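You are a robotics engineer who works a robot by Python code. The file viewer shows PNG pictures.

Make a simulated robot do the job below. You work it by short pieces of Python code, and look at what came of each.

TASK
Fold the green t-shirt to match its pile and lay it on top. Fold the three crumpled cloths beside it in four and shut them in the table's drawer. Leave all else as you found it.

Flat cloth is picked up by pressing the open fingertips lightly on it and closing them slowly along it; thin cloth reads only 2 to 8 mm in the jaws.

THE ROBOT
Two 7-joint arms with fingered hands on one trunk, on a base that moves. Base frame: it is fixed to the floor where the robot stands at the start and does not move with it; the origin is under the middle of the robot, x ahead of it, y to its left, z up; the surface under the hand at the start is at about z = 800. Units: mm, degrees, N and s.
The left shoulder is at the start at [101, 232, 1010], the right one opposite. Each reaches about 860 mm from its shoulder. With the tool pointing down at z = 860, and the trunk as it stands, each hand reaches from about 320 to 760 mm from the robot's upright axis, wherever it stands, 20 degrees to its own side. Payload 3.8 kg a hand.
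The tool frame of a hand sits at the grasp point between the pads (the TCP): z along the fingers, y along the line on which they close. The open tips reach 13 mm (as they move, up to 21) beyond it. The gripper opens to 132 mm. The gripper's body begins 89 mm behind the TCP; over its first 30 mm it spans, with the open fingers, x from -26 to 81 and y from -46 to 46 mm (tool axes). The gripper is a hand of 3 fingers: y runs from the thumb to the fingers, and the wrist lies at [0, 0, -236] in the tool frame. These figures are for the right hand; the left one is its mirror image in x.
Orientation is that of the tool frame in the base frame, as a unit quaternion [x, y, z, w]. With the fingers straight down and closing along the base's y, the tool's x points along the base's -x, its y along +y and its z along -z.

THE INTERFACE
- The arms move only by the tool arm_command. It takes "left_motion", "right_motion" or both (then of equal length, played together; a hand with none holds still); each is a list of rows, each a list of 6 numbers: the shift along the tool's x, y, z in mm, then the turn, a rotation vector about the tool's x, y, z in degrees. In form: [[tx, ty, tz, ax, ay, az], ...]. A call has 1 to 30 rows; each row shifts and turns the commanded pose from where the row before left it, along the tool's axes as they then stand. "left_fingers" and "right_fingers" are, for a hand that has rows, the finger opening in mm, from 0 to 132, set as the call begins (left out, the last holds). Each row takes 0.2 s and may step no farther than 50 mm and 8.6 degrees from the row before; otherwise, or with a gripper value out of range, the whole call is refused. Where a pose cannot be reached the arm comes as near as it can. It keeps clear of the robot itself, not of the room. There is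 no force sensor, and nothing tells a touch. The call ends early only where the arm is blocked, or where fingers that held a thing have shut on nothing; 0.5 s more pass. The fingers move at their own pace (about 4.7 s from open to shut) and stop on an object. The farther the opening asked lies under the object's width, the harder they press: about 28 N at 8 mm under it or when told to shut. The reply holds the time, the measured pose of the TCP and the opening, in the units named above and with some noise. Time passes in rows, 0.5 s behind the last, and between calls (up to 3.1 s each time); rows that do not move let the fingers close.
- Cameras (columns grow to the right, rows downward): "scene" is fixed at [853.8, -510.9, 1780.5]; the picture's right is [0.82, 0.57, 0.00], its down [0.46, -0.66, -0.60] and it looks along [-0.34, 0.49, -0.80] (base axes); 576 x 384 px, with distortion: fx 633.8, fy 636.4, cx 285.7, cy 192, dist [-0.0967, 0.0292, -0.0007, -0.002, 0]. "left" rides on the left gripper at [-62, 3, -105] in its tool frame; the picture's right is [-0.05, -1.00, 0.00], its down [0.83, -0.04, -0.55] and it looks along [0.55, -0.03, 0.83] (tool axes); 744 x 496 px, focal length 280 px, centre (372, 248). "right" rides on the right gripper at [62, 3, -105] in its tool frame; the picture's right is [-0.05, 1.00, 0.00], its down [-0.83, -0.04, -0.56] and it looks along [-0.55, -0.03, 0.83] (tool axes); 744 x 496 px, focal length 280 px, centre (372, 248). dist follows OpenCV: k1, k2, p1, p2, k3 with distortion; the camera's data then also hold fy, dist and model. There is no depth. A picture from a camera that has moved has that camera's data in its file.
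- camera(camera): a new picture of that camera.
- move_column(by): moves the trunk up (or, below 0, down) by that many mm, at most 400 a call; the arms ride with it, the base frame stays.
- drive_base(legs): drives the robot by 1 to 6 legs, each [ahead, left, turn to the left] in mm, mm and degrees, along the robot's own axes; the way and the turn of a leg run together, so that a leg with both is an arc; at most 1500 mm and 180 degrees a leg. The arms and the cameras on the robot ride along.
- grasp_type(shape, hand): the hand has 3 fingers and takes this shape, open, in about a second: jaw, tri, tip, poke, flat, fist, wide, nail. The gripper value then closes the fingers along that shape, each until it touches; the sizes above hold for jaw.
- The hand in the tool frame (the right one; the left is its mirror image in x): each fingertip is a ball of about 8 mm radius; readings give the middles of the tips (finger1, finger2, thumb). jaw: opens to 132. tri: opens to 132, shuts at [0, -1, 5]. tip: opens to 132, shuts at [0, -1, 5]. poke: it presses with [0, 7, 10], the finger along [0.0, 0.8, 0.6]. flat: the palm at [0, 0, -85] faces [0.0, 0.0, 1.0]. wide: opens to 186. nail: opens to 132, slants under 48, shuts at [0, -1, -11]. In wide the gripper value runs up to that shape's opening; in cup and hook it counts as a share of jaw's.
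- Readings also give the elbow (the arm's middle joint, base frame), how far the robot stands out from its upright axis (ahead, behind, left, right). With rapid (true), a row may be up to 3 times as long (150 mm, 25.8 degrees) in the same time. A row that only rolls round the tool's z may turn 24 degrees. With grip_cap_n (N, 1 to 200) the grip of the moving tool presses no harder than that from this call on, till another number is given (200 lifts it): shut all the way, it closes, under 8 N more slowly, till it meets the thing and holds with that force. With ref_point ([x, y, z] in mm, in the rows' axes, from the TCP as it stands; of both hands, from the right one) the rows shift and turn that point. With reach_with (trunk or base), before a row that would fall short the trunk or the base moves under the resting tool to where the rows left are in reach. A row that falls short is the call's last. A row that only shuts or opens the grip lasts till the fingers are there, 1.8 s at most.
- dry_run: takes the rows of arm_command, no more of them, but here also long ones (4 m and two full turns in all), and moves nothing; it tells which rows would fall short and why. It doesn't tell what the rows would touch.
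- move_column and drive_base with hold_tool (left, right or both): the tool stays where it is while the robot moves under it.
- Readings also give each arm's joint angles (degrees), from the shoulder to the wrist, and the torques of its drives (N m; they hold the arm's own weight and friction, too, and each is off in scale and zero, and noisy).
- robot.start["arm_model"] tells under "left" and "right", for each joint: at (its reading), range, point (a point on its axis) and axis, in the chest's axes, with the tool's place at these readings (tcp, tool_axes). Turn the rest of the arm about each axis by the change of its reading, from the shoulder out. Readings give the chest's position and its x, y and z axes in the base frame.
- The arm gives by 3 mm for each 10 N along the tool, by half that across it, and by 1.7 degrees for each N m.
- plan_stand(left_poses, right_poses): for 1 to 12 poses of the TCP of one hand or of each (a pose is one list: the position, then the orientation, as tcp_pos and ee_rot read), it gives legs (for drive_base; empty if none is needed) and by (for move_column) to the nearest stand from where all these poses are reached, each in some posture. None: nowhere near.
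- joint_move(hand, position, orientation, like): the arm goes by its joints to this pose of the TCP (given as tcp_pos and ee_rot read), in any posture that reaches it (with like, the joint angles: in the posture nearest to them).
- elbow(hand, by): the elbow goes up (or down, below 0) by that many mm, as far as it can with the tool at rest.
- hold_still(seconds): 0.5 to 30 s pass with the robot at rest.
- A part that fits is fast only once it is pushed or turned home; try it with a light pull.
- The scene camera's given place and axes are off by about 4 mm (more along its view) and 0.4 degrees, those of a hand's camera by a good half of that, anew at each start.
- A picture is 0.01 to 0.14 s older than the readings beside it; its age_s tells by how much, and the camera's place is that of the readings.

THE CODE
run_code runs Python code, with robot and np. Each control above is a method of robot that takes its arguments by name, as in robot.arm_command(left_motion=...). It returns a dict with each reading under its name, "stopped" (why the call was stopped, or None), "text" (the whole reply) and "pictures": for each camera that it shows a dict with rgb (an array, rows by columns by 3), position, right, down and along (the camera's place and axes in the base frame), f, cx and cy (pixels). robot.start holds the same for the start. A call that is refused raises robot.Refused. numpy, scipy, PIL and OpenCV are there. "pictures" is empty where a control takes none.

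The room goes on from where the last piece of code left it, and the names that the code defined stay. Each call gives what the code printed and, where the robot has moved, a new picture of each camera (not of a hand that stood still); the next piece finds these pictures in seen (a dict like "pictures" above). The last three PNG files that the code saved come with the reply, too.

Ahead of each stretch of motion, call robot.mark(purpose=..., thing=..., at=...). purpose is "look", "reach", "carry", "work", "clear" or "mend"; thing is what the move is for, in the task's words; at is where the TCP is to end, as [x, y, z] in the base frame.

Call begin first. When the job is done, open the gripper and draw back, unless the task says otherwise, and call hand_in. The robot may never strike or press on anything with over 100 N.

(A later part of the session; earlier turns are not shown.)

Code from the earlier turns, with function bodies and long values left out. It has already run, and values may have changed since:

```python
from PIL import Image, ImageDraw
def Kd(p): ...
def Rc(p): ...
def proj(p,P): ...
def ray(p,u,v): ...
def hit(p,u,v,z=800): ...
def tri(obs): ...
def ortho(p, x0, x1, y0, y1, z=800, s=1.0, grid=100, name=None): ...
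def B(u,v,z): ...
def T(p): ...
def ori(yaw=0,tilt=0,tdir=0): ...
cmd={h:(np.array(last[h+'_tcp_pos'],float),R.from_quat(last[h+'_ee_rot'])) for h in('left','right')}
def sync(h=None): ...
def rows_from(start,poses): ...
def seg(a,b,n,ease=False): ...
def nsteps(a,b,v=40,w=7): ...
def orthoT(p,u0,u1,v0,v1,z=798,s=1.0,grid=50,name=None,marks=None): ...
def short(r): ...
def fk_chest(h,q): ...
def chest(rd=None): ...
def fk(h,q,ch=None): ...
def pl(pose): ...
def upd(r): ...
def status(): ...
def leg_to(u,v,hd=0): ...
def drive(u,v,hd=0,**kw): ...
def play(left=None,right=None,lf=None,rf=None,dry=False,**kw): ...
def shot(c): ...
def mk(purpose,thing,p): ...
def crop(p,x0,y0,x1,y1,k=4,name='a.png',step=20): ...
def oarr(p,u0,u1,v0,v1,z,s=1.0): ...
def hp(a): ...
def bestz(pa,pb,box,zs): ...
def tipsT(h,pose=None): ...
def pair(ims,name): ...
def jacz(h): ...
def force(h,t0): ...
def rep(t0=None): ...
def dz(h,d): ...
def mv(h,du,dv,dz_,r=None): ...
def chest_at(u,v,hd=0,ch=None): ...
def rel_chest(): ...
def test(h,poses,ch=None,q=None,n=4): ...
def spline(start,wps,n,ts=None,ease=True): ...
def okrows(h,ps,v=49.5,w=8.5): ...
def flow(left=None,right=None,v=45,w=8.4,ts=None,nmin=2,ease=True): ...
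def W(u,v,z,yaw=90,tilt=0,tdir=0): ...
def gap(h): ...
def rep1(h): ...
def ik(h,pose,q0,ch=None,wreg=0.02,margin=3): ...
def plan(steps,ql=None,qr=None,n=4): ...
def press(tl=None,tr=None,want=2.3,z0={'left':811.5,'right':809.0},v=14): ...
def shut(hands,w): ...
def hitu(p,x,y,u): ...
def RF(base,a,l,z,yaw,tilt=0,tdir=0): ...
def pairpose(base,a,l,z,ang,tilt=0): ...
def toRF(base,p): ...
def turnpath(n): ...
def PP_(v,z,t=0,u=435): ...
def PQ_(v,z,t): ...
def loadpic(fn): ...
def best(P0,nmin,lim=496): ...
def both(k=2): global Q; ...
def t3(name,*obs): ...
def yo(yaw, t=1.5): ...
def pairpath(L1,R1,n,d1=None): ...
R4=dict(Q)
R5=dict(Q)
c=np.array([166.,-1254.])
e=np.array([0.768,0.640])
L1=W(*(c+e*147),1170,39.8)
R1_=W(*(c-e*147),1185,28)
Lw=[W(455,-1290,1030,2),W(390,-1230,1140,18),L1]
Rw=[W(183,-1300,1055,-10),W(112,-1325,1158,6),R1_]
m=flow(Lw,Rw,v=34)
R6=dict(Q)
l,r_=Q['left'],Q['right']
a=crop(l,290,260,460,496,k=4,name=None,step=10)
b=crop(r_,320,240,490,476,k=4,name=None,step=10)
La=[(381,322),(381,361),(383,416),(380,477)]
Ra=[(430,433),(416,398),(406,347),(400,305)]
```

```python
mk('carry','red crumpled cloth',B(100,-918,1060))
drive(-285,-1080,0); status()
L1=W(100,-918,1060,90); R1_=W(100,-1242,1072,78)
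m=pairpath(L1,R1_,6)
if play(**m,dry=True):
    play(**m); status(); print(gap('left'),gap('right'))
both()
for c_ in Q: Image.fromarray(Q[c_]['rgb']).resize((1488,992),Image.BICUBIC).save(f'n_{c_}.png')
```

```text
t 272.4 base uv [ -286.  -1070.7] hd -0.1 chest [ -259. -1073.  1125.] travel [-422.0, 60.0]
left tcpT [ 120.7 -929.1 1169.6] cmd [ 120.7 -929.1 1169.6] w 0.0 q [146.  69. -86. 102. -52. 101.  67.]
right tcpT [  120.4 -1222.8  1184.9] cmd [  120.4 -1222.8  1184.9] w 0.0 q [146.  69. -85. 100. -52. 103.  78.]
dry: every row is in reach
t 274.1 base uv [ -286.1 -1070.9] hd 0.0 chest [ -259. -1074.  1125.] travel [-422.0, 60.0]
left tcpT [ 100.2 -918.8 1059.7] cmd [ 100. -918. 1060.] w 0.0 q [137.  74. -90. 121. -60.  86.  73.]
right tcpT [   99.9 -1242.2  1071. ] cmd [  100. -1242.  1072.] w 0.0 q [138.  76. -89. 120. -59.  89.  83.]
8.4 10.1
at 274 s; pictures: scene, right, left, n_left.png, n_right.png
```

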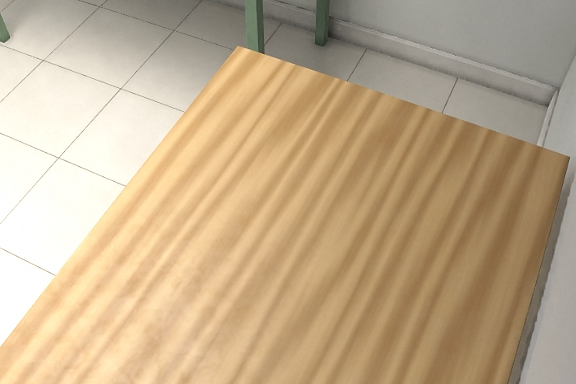

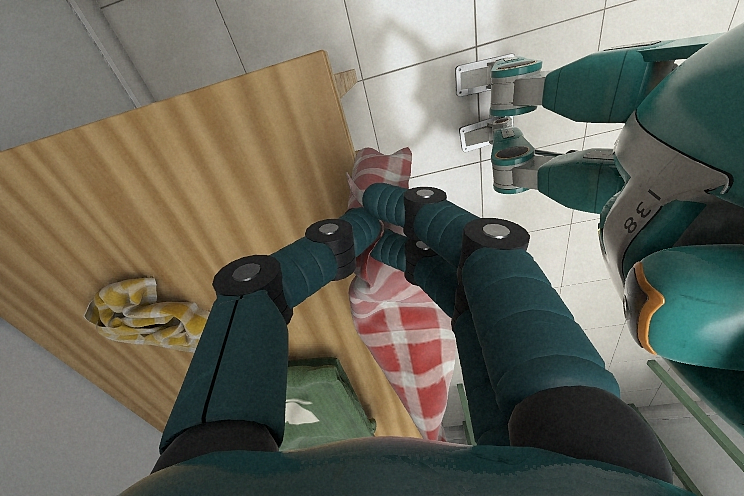

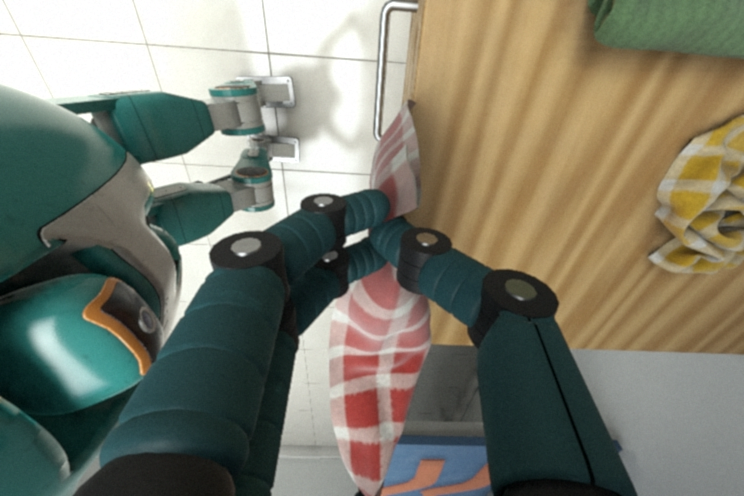

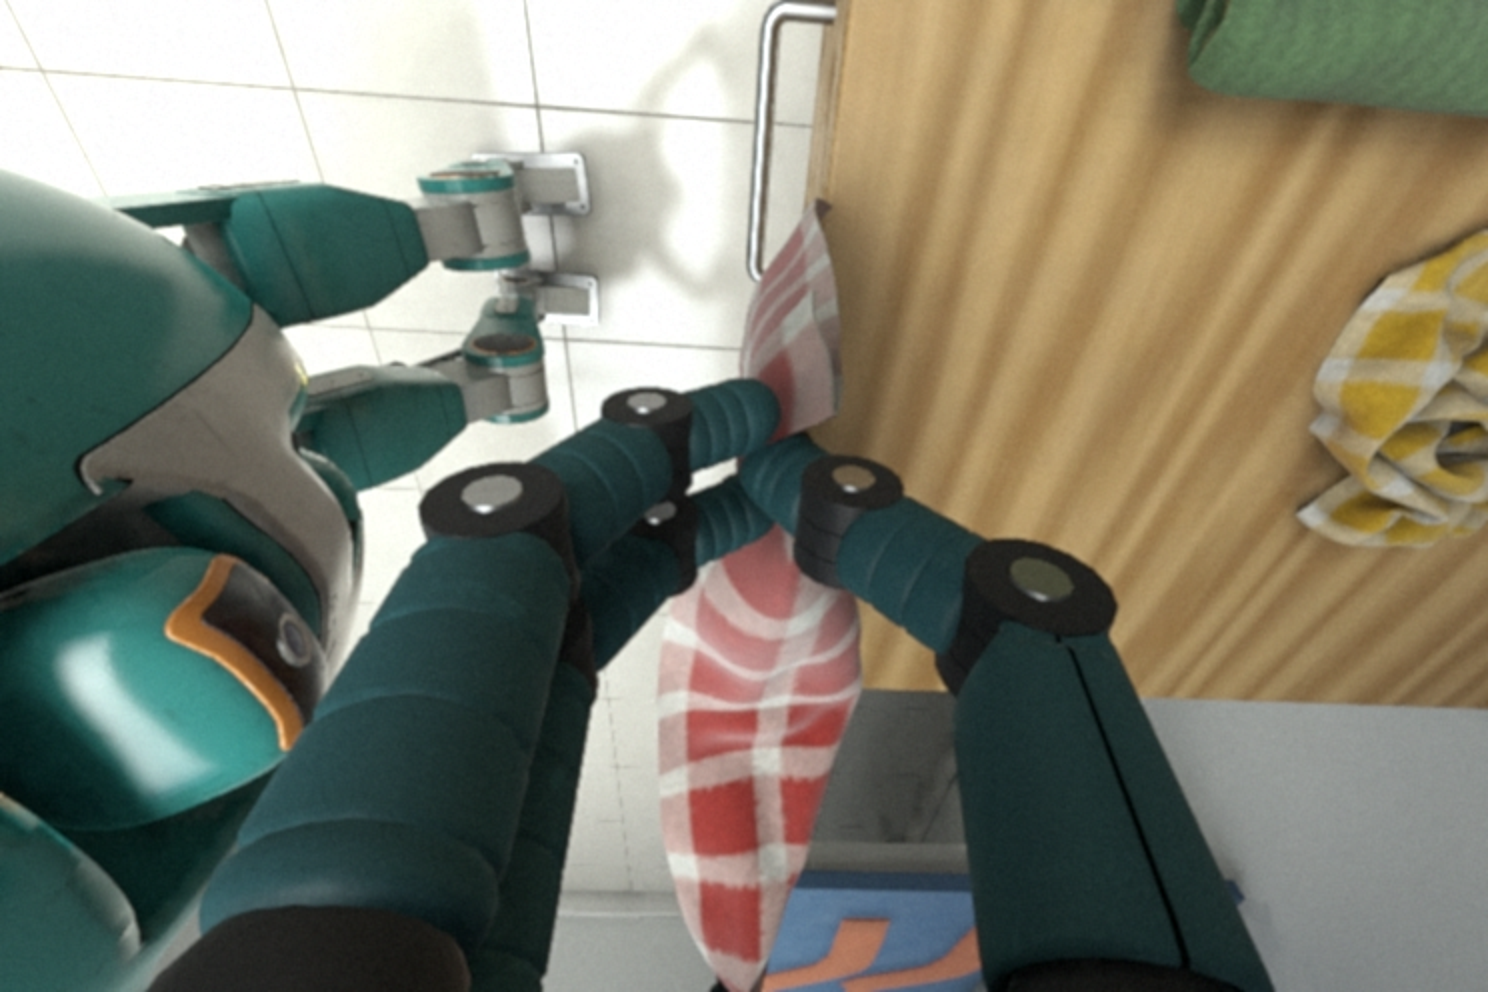

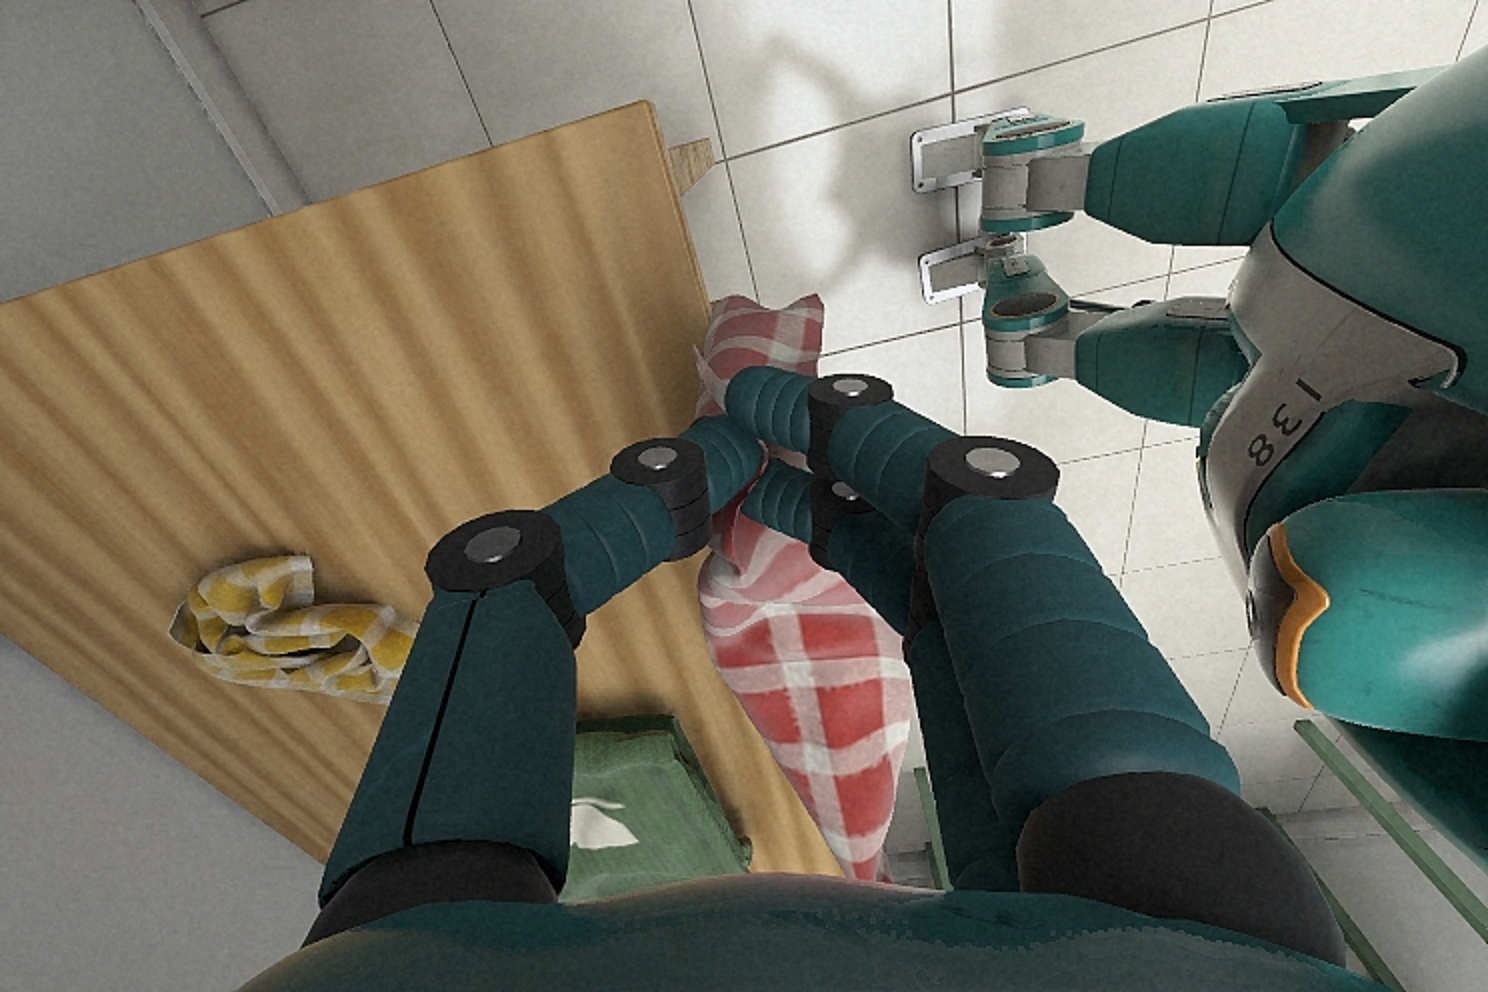

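```python
R7=dict(Q); l,r_=Q['left'],Q['right']
a=crop(l,290,260,460,496,k=4,name=None,step=10); b=crop(r_,320,240,490,476,k=4,name=None,step=10)
pair([a,b],'a.png')
pair([crop(X['left'],345,80,440,250,k=5,name=None,step=10) for X in(R4,R6,R7)],'b.png')
pair([crop(X['right'],335,110,430,280,k=5,name=None,step=10) for X in(R4,R6,R7)],'c.png')
```

```text
at 274 s; pictures: a.png, b.png, c.png
```

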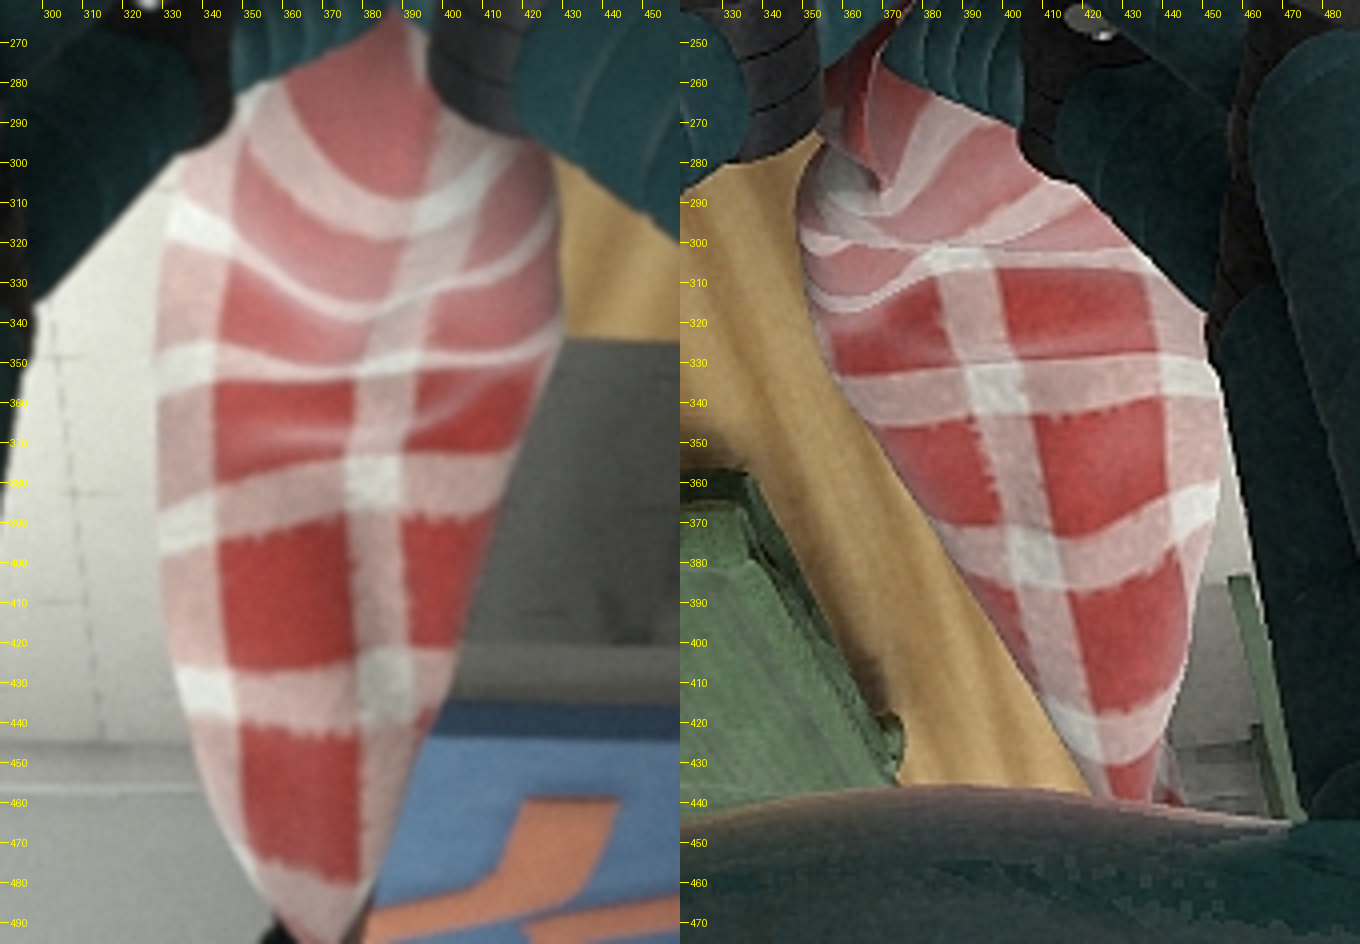

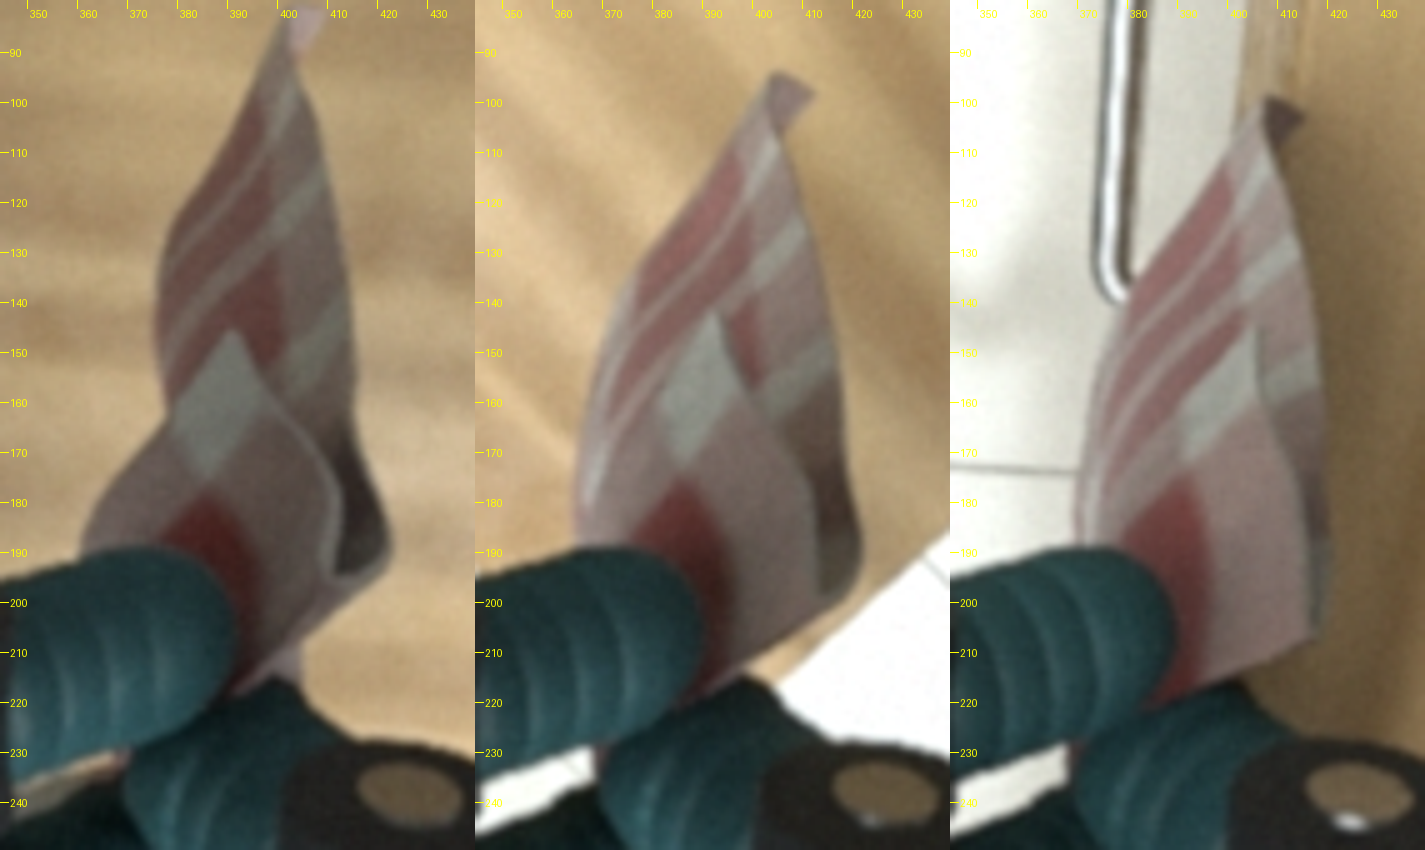

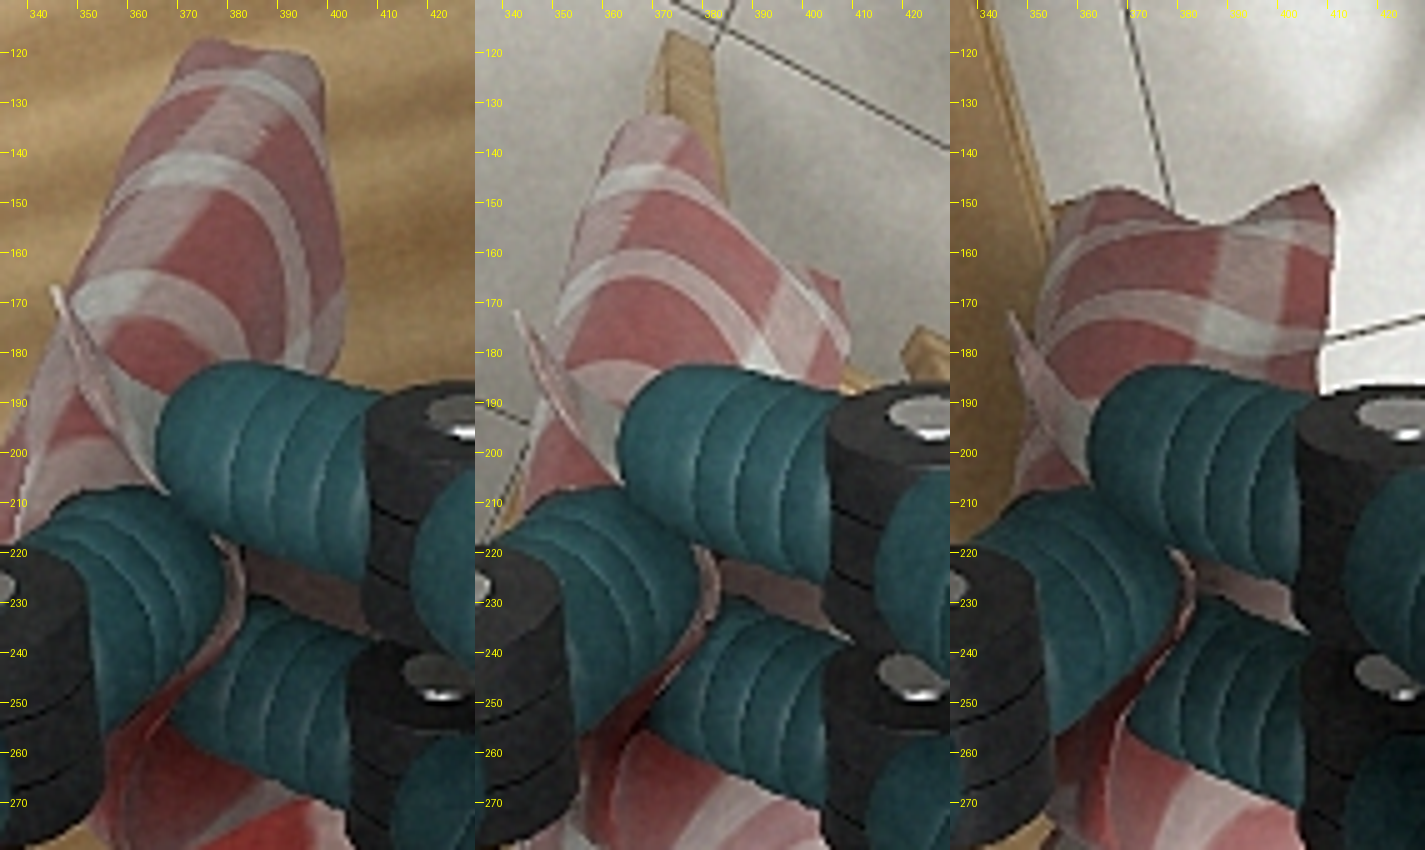

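```python
P=[t3('i2',(l,398,311),(r_,418,424)),t3('i3',(l,388,335),(r_,408,379)),t3('i4',(l,385,351),(r_,398,337)),t3('i5',(l,383,381),(r_,389,304))]
print([round(np.linalg.norm(P[i]-P[i+1]),1) for i in range(3)],np.linalg.norm(P[0]-T(cmd['left'][0])).round(),np.linalg.norm(P[-1]-T(cmd['right'][0])).round())
E=[t3('e3',(l,338,317),(r_,447,366)),t3('e4',(l,335,352),(r_,447,333))]
for x,y in((355,151),(367,147),(408,146),(410,160)):
    print((x,y),[(z,np.round(T(hit(r_,x,y,z))[:2]).tolist()) for z in(820,780,740)])
print([(z,np.round(T(hit(l,412,102,z))[:2]).tolist()) for z in(820,780,740)])
print('edge',T(hit(l,419,40,799)),T(hit(r_,345,115,799)),T(hit(r_,323,51,799)))
```

```text
i2 [ 119.5 -989.6 1036.5] [[-1.9, -0.4], [-1.1, 0.4]]
i3 [  118.3 -1038.4  1016.1] [[-1.5, -0.3], [-1.1, 0.4]]
i4 [  118.9 -1082.1   999. ] [[-2.5, -0.5], [-2.4, 0.7]]
i5 [  118.9 -1128.6  1000.6] [[-4.0, -0.8], [-4.5, 1.5]]
[np.float64(52.9), np.float64(46.9), np.float64(46.5)] 78.0 135.0
e3 [   77.5 -1032.6  1004.8] [[-1.1, -0.0], [-0.9, 0.1]]
e4 [   72.7 -1081.5  1003. ] [[-2.4, 0.1], [-2.3, 0.2]]
(355, 151) [(820, [128.0, -1219.0]), (780, [133.0, -1209.0]), (740, [138.0, -1200.0])]
(367, 147) [(820, [112.0, -1219.0]), (780, [115.0, -1210.0]), (740, [118.0, -1201.0])]
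(408, 146) [(820, [63.0, -1207.0]), (780, [61.0, -1197.0]), (740, [58.0, -1186.0])]
(410, 160) [(820, [64.0, -1190.0]), (780, [62.0, -1177.0]), (740, [59.0, -1165.0])]
[(820, [143.0, -891.0]), (780, [148.0, -895.0]), (740, [153.0, -900.0])]
edge [ 144.9226562  -835.48824311  799.        ] [  129.53319254 -1258.07895829   799.        ] [  132.94003424 -1325.60788964   799.        ]
at 274 s; pictures: none, as the robot has not moved
```

```python
mk('work','red crumpled cloth',B(100,-903,1025))
L1=W(100,-902,1025,90); R1_=W(100,-1251,1052,32)
m=pairpath(L1,R1_,8)
if play(**m,dry=True):
    play(**m); status(); print(gap('left'),gap('right'))
both()
for c_ in Q: Image.fromarray(Q[c_]['rgb']).resize((1488,992),Image.BICUBIC).save(f'n_{c_}.png')
```

```text
dry: every row is in reach
t 276.0 base uv [ -286.1 -1070.9] hd 0.0 chest [ -259. -1074.  1124.] travel [-422.0, 60.0]
left tcpT [  99.7 -903.  1024.9] cmd [ 100. -902. 1025.] w 0.0 q [133.  77. -91. 125. -64.  83.  73.]
right tcpT [  100.4 -1251.6  1051.8] cmd [  100. -1251.  1052.] w 0.0 q [140.  78. -96. 122. -60.  85. 127.]
8.4 9.7
at 276 s; pictures: scene, right, left, n_left.png, n_right.png
```

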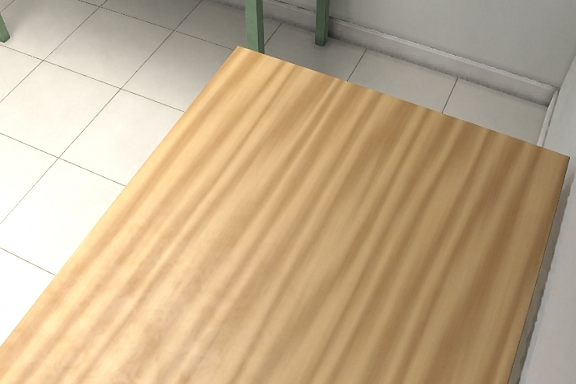

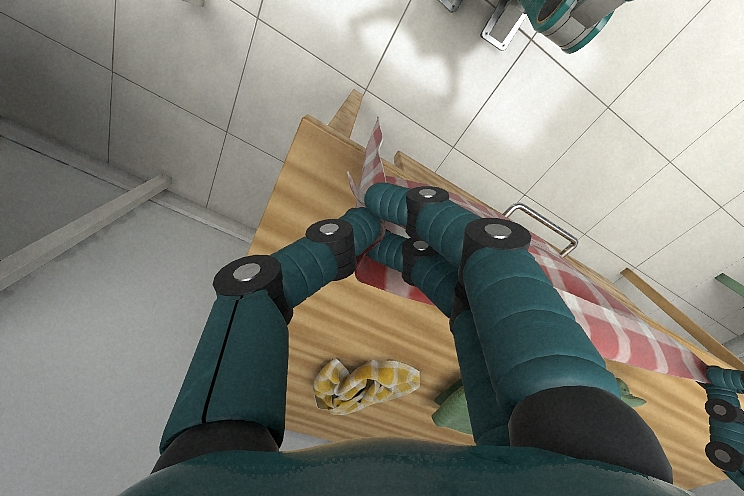

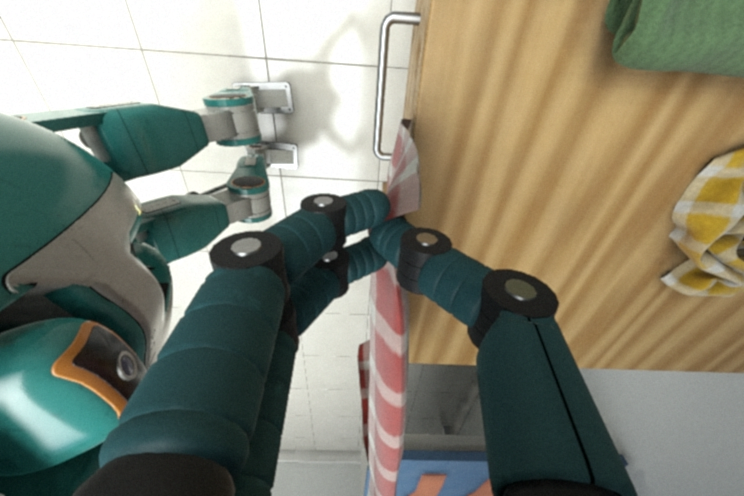

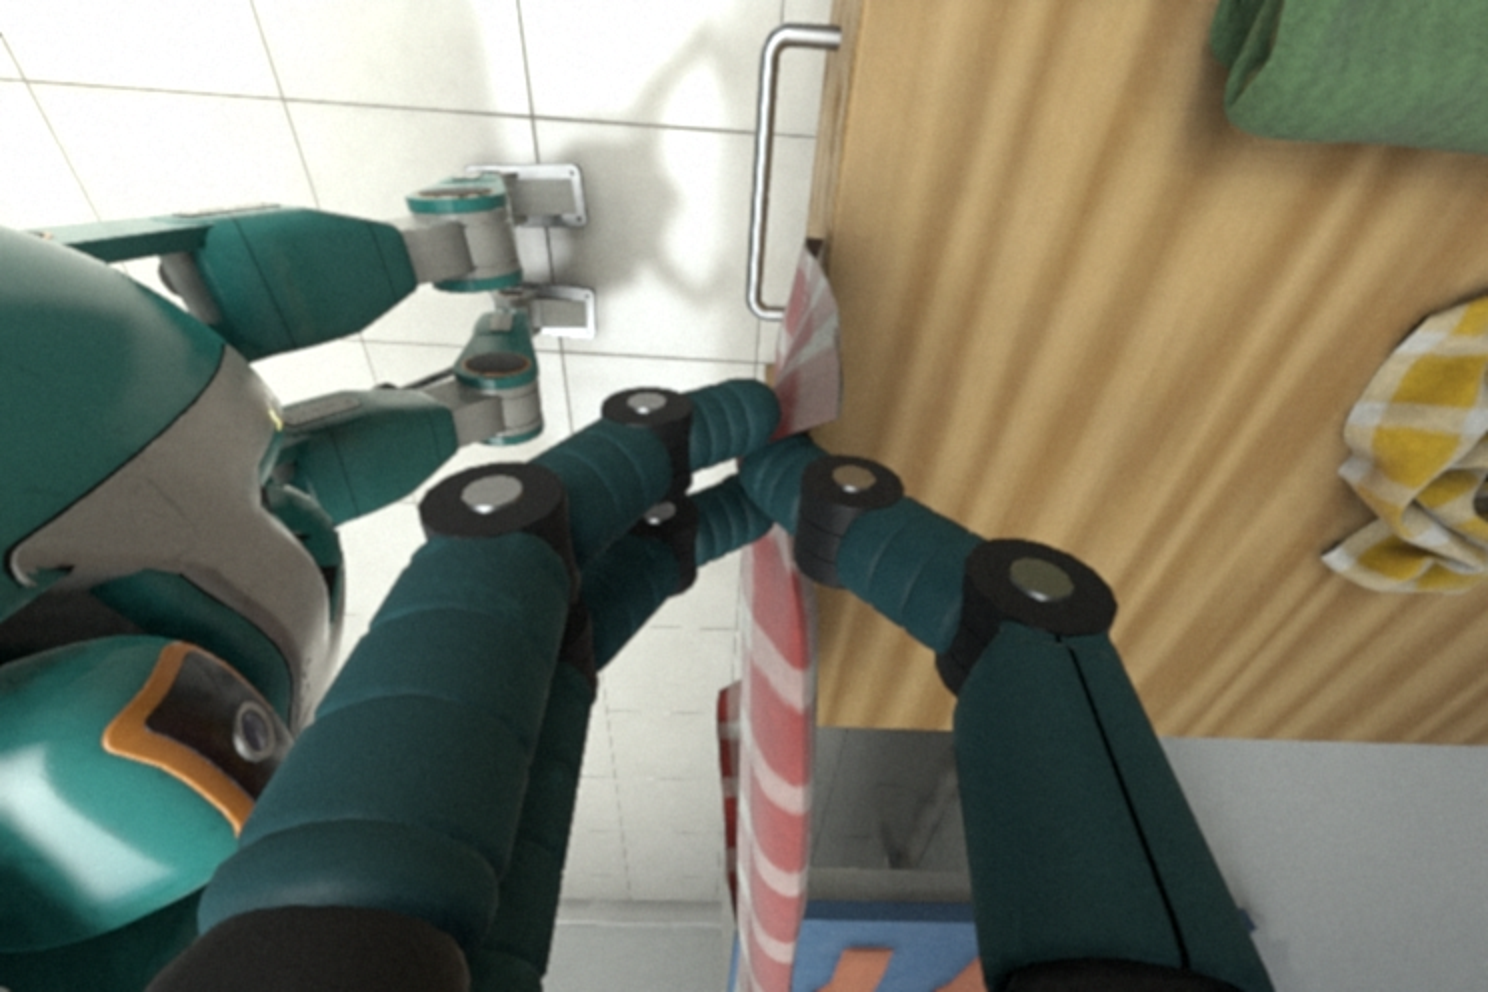

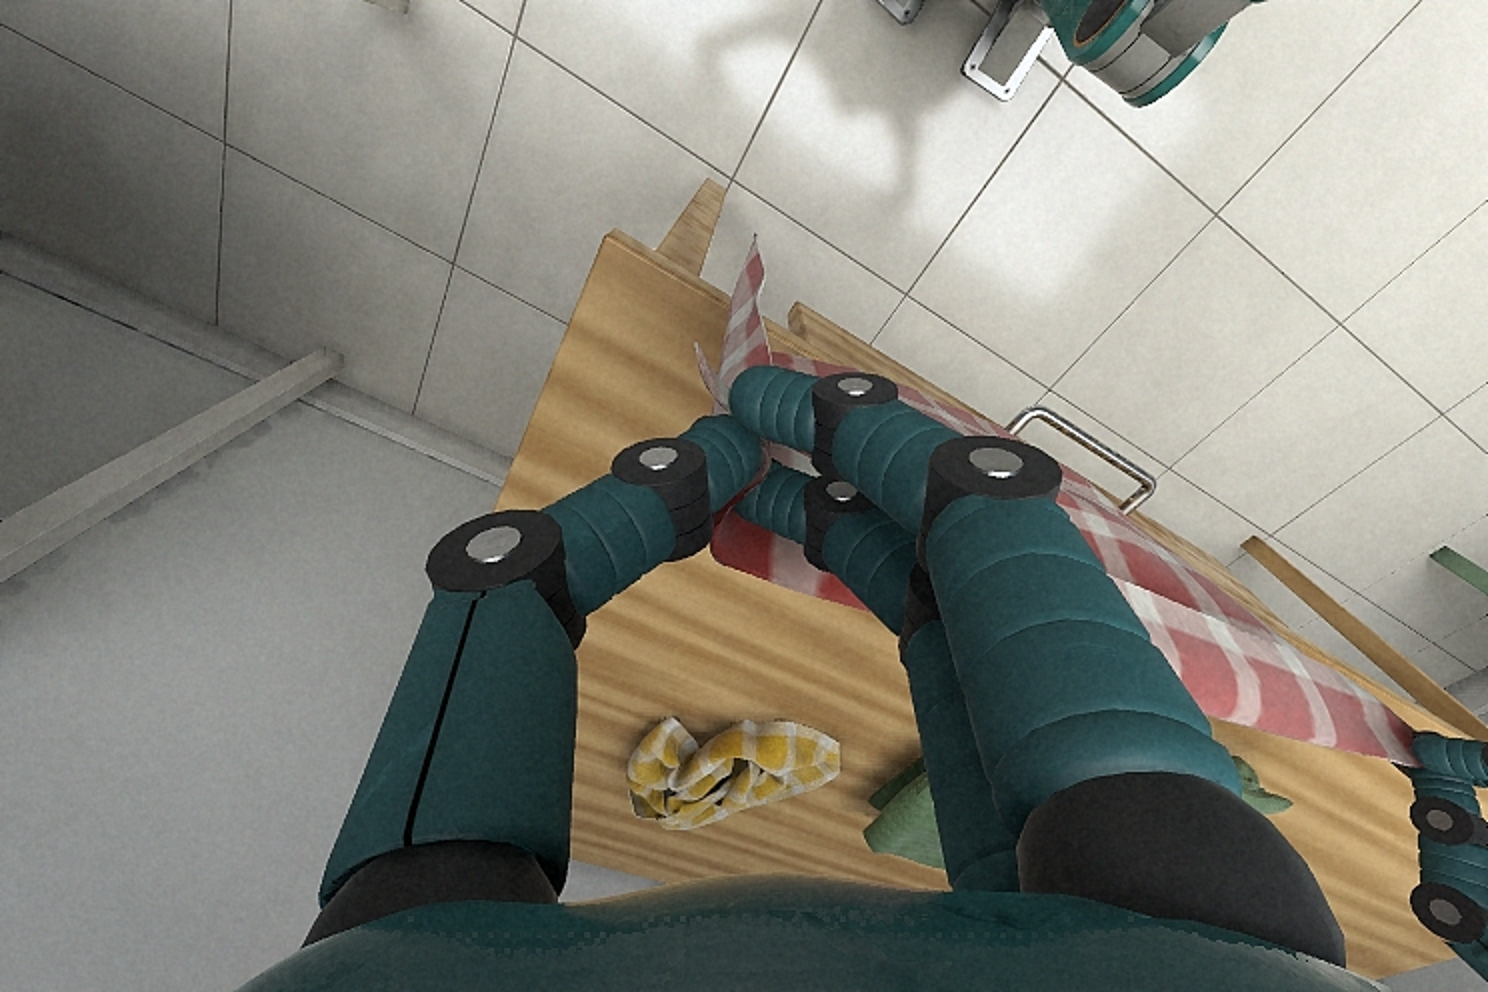

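```python
R8=dict(Q); l,r_=Q['left'],Q['right']
crop(r_,290,100,560,300,k=5,name='a.png',step=10)
t3('BR corner',(l,360,346),(r_,378,118))
for x,y in((388,177),(430,186),(495,214)):
    print((x,y),[(u,np.round(T(hitu(r_,x,y,u))[1:]).tolist()) for u in(100,115,130)])
print([(u,np.round(T(hitu(l,410,121,u))[1:]).tolist()) for u in(130,140,150)])
print('edge',T(hit(r_,305,116,799)),T(hit(r_,620,290,799)),T(hit(l,432,10,799)))
```

```text
BR corner [   93.3 -1250.6   820.9] [[-2.8, -0.5], [-2.5, 4.0]]
(388, 177) [(100, [-1238.0, 964.0]), (115, [-1229.0, 910.0]), (130, [-1220.0, 857.0])]
(430, 186) [(100, [-1195.0, 925.0]), (115, [-1173.0, 861.0]), (130, [-1151.0, 797.0])]
(495, 214) [(100, [-1104.0, 890.0]), (115, [-1058.0, 817.0]), (130, [-1011.0, 743.0])]
[(130, [-890.0, 878.0]), (140, [-903.0, 804.0]), (150, [-916.0, 730.0])]
edge [  130.87691546 -1323.53553257   799.        ] [ 123.29608849 -753.17813441  799.        ] [ 148.44901218 -799.42210438  799.        ]
at 276 s; pictures: a.png
```

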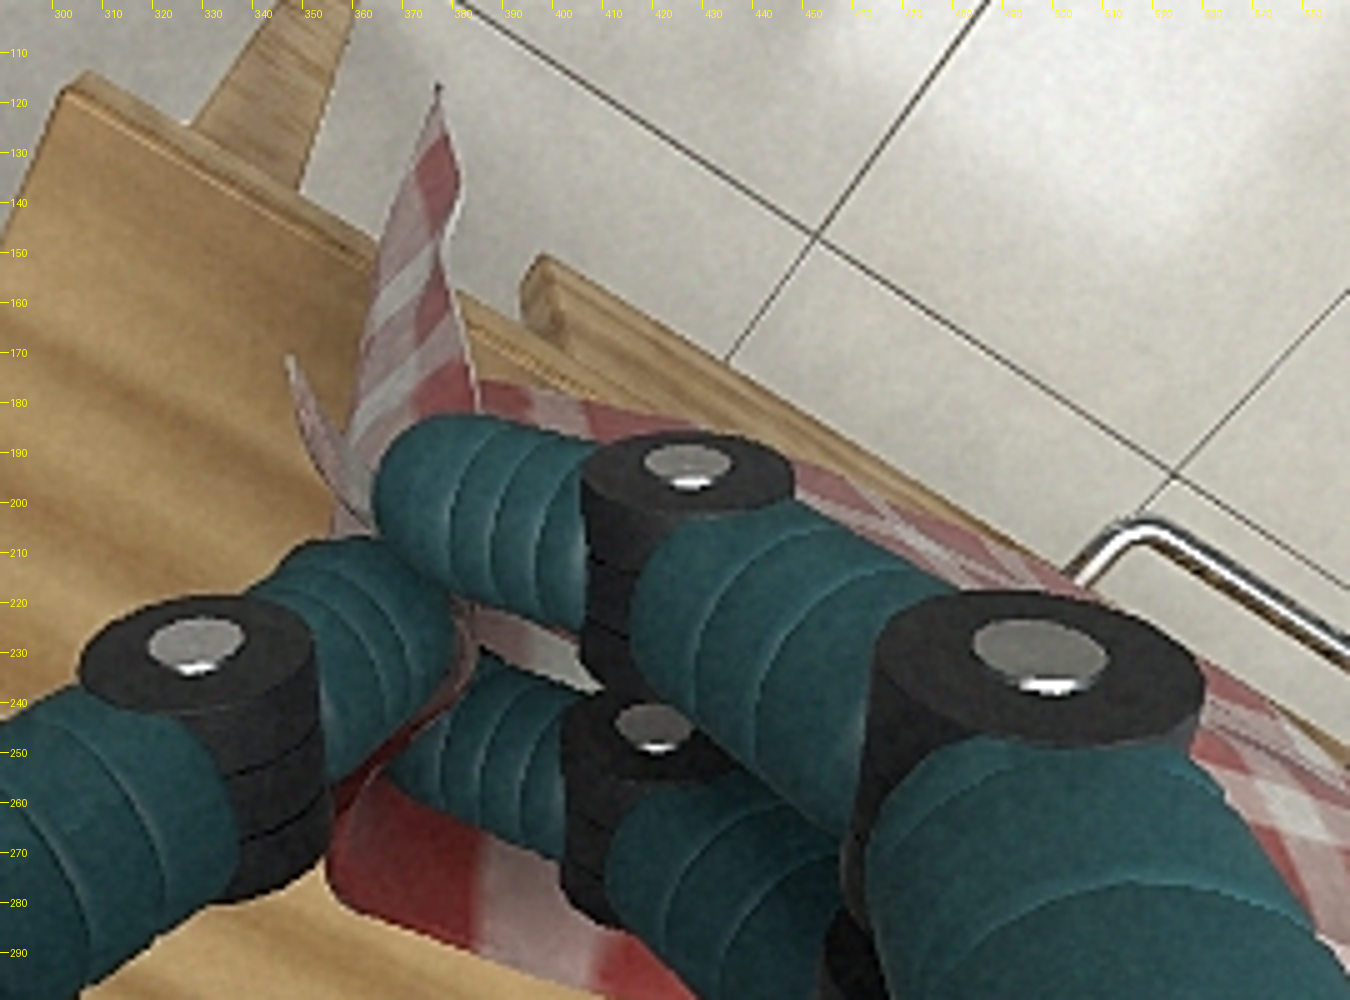

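```python
mk('work','red crumpled cloth',B(360,-902,912))
Lw=[W(80,-902,1005,90),W(92,-902,982,90),W(160,-902,978,90),W(260,-902,955,90),W(362,-902,912,90)]
Rw=[W(80,-1251,1022,33),W(92,-1251,993,34),W(160,-1251,987,36),W(260,-1251,962,40),W(362,-1251,918,44)]
m=flow(Lw,Rw,v=30)
print(len(m['left']),np.round([T(p[0]) for p in m['left']]).tolist())
if play(**m,dry=True):
    play(**m); status(); print(gap('left'),gap('right'))
both()
for c_ in Q: Image.fromarray(Q[c_]['rgb']).resize((1488,992),Image.BICUBIC).save(f'n_{c_}.png')
a=orthoT(Q['left'],100,420,-1330,-830,z=802,s=2.5,grid=20); b=orthoT(Q['right'],100,420,-1330,-830,z=802,s=2.5,grid=20)
im=Image.new('RGB',(a.width,a.height*2)); im.paste(a,(0,0)); im.paste(b,(0,a.height)); im.save('c.png')
```

```text
16 [[86.0, -902.0, 1016.0], [80.0, -902.0, 1005.0], [88.0, -902.0, 985.0], [103.0, -902.0, 981.0], [126.0, -902.0, 980.0], [153.0, -902.0, 979.0], [179.0, -902.0, 976.0], [205.0, -902.0, 970.0], [230.0, -902.0, 964.0], [255.0, -902.0, 956.0], [278.0, -902.0, 949.0], [300.0, -902.0, 941.0], [319.0, -902.0, 933.0], [336.0, -902.0, 925.0], [350.0, -902.0, 918.0], [362.0, -902.0, 912.0]]
dry: every row is in reach
t 279.7 base uv [ -286.1 -1070.9] hd 0.0 chest [ -259. -1073.  1126.] travel [-422.0, 60.0]
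left tcpT [ 362.  -901.6  912.3] cmd [ 362. -902.  912.] w 0.0 q [115.  43. -95.  54. -71.  81.  33.]
right tcpT [  361.5 -1250.8   917. ] cmd [  362. -1251.   918.] w 0.0 q [116.  44. -98.  55. -69.  80.  78.]
8.4 9.7
at 280 s; pictures: scene, right, left, n_left.png, n_right.png, c.png
```

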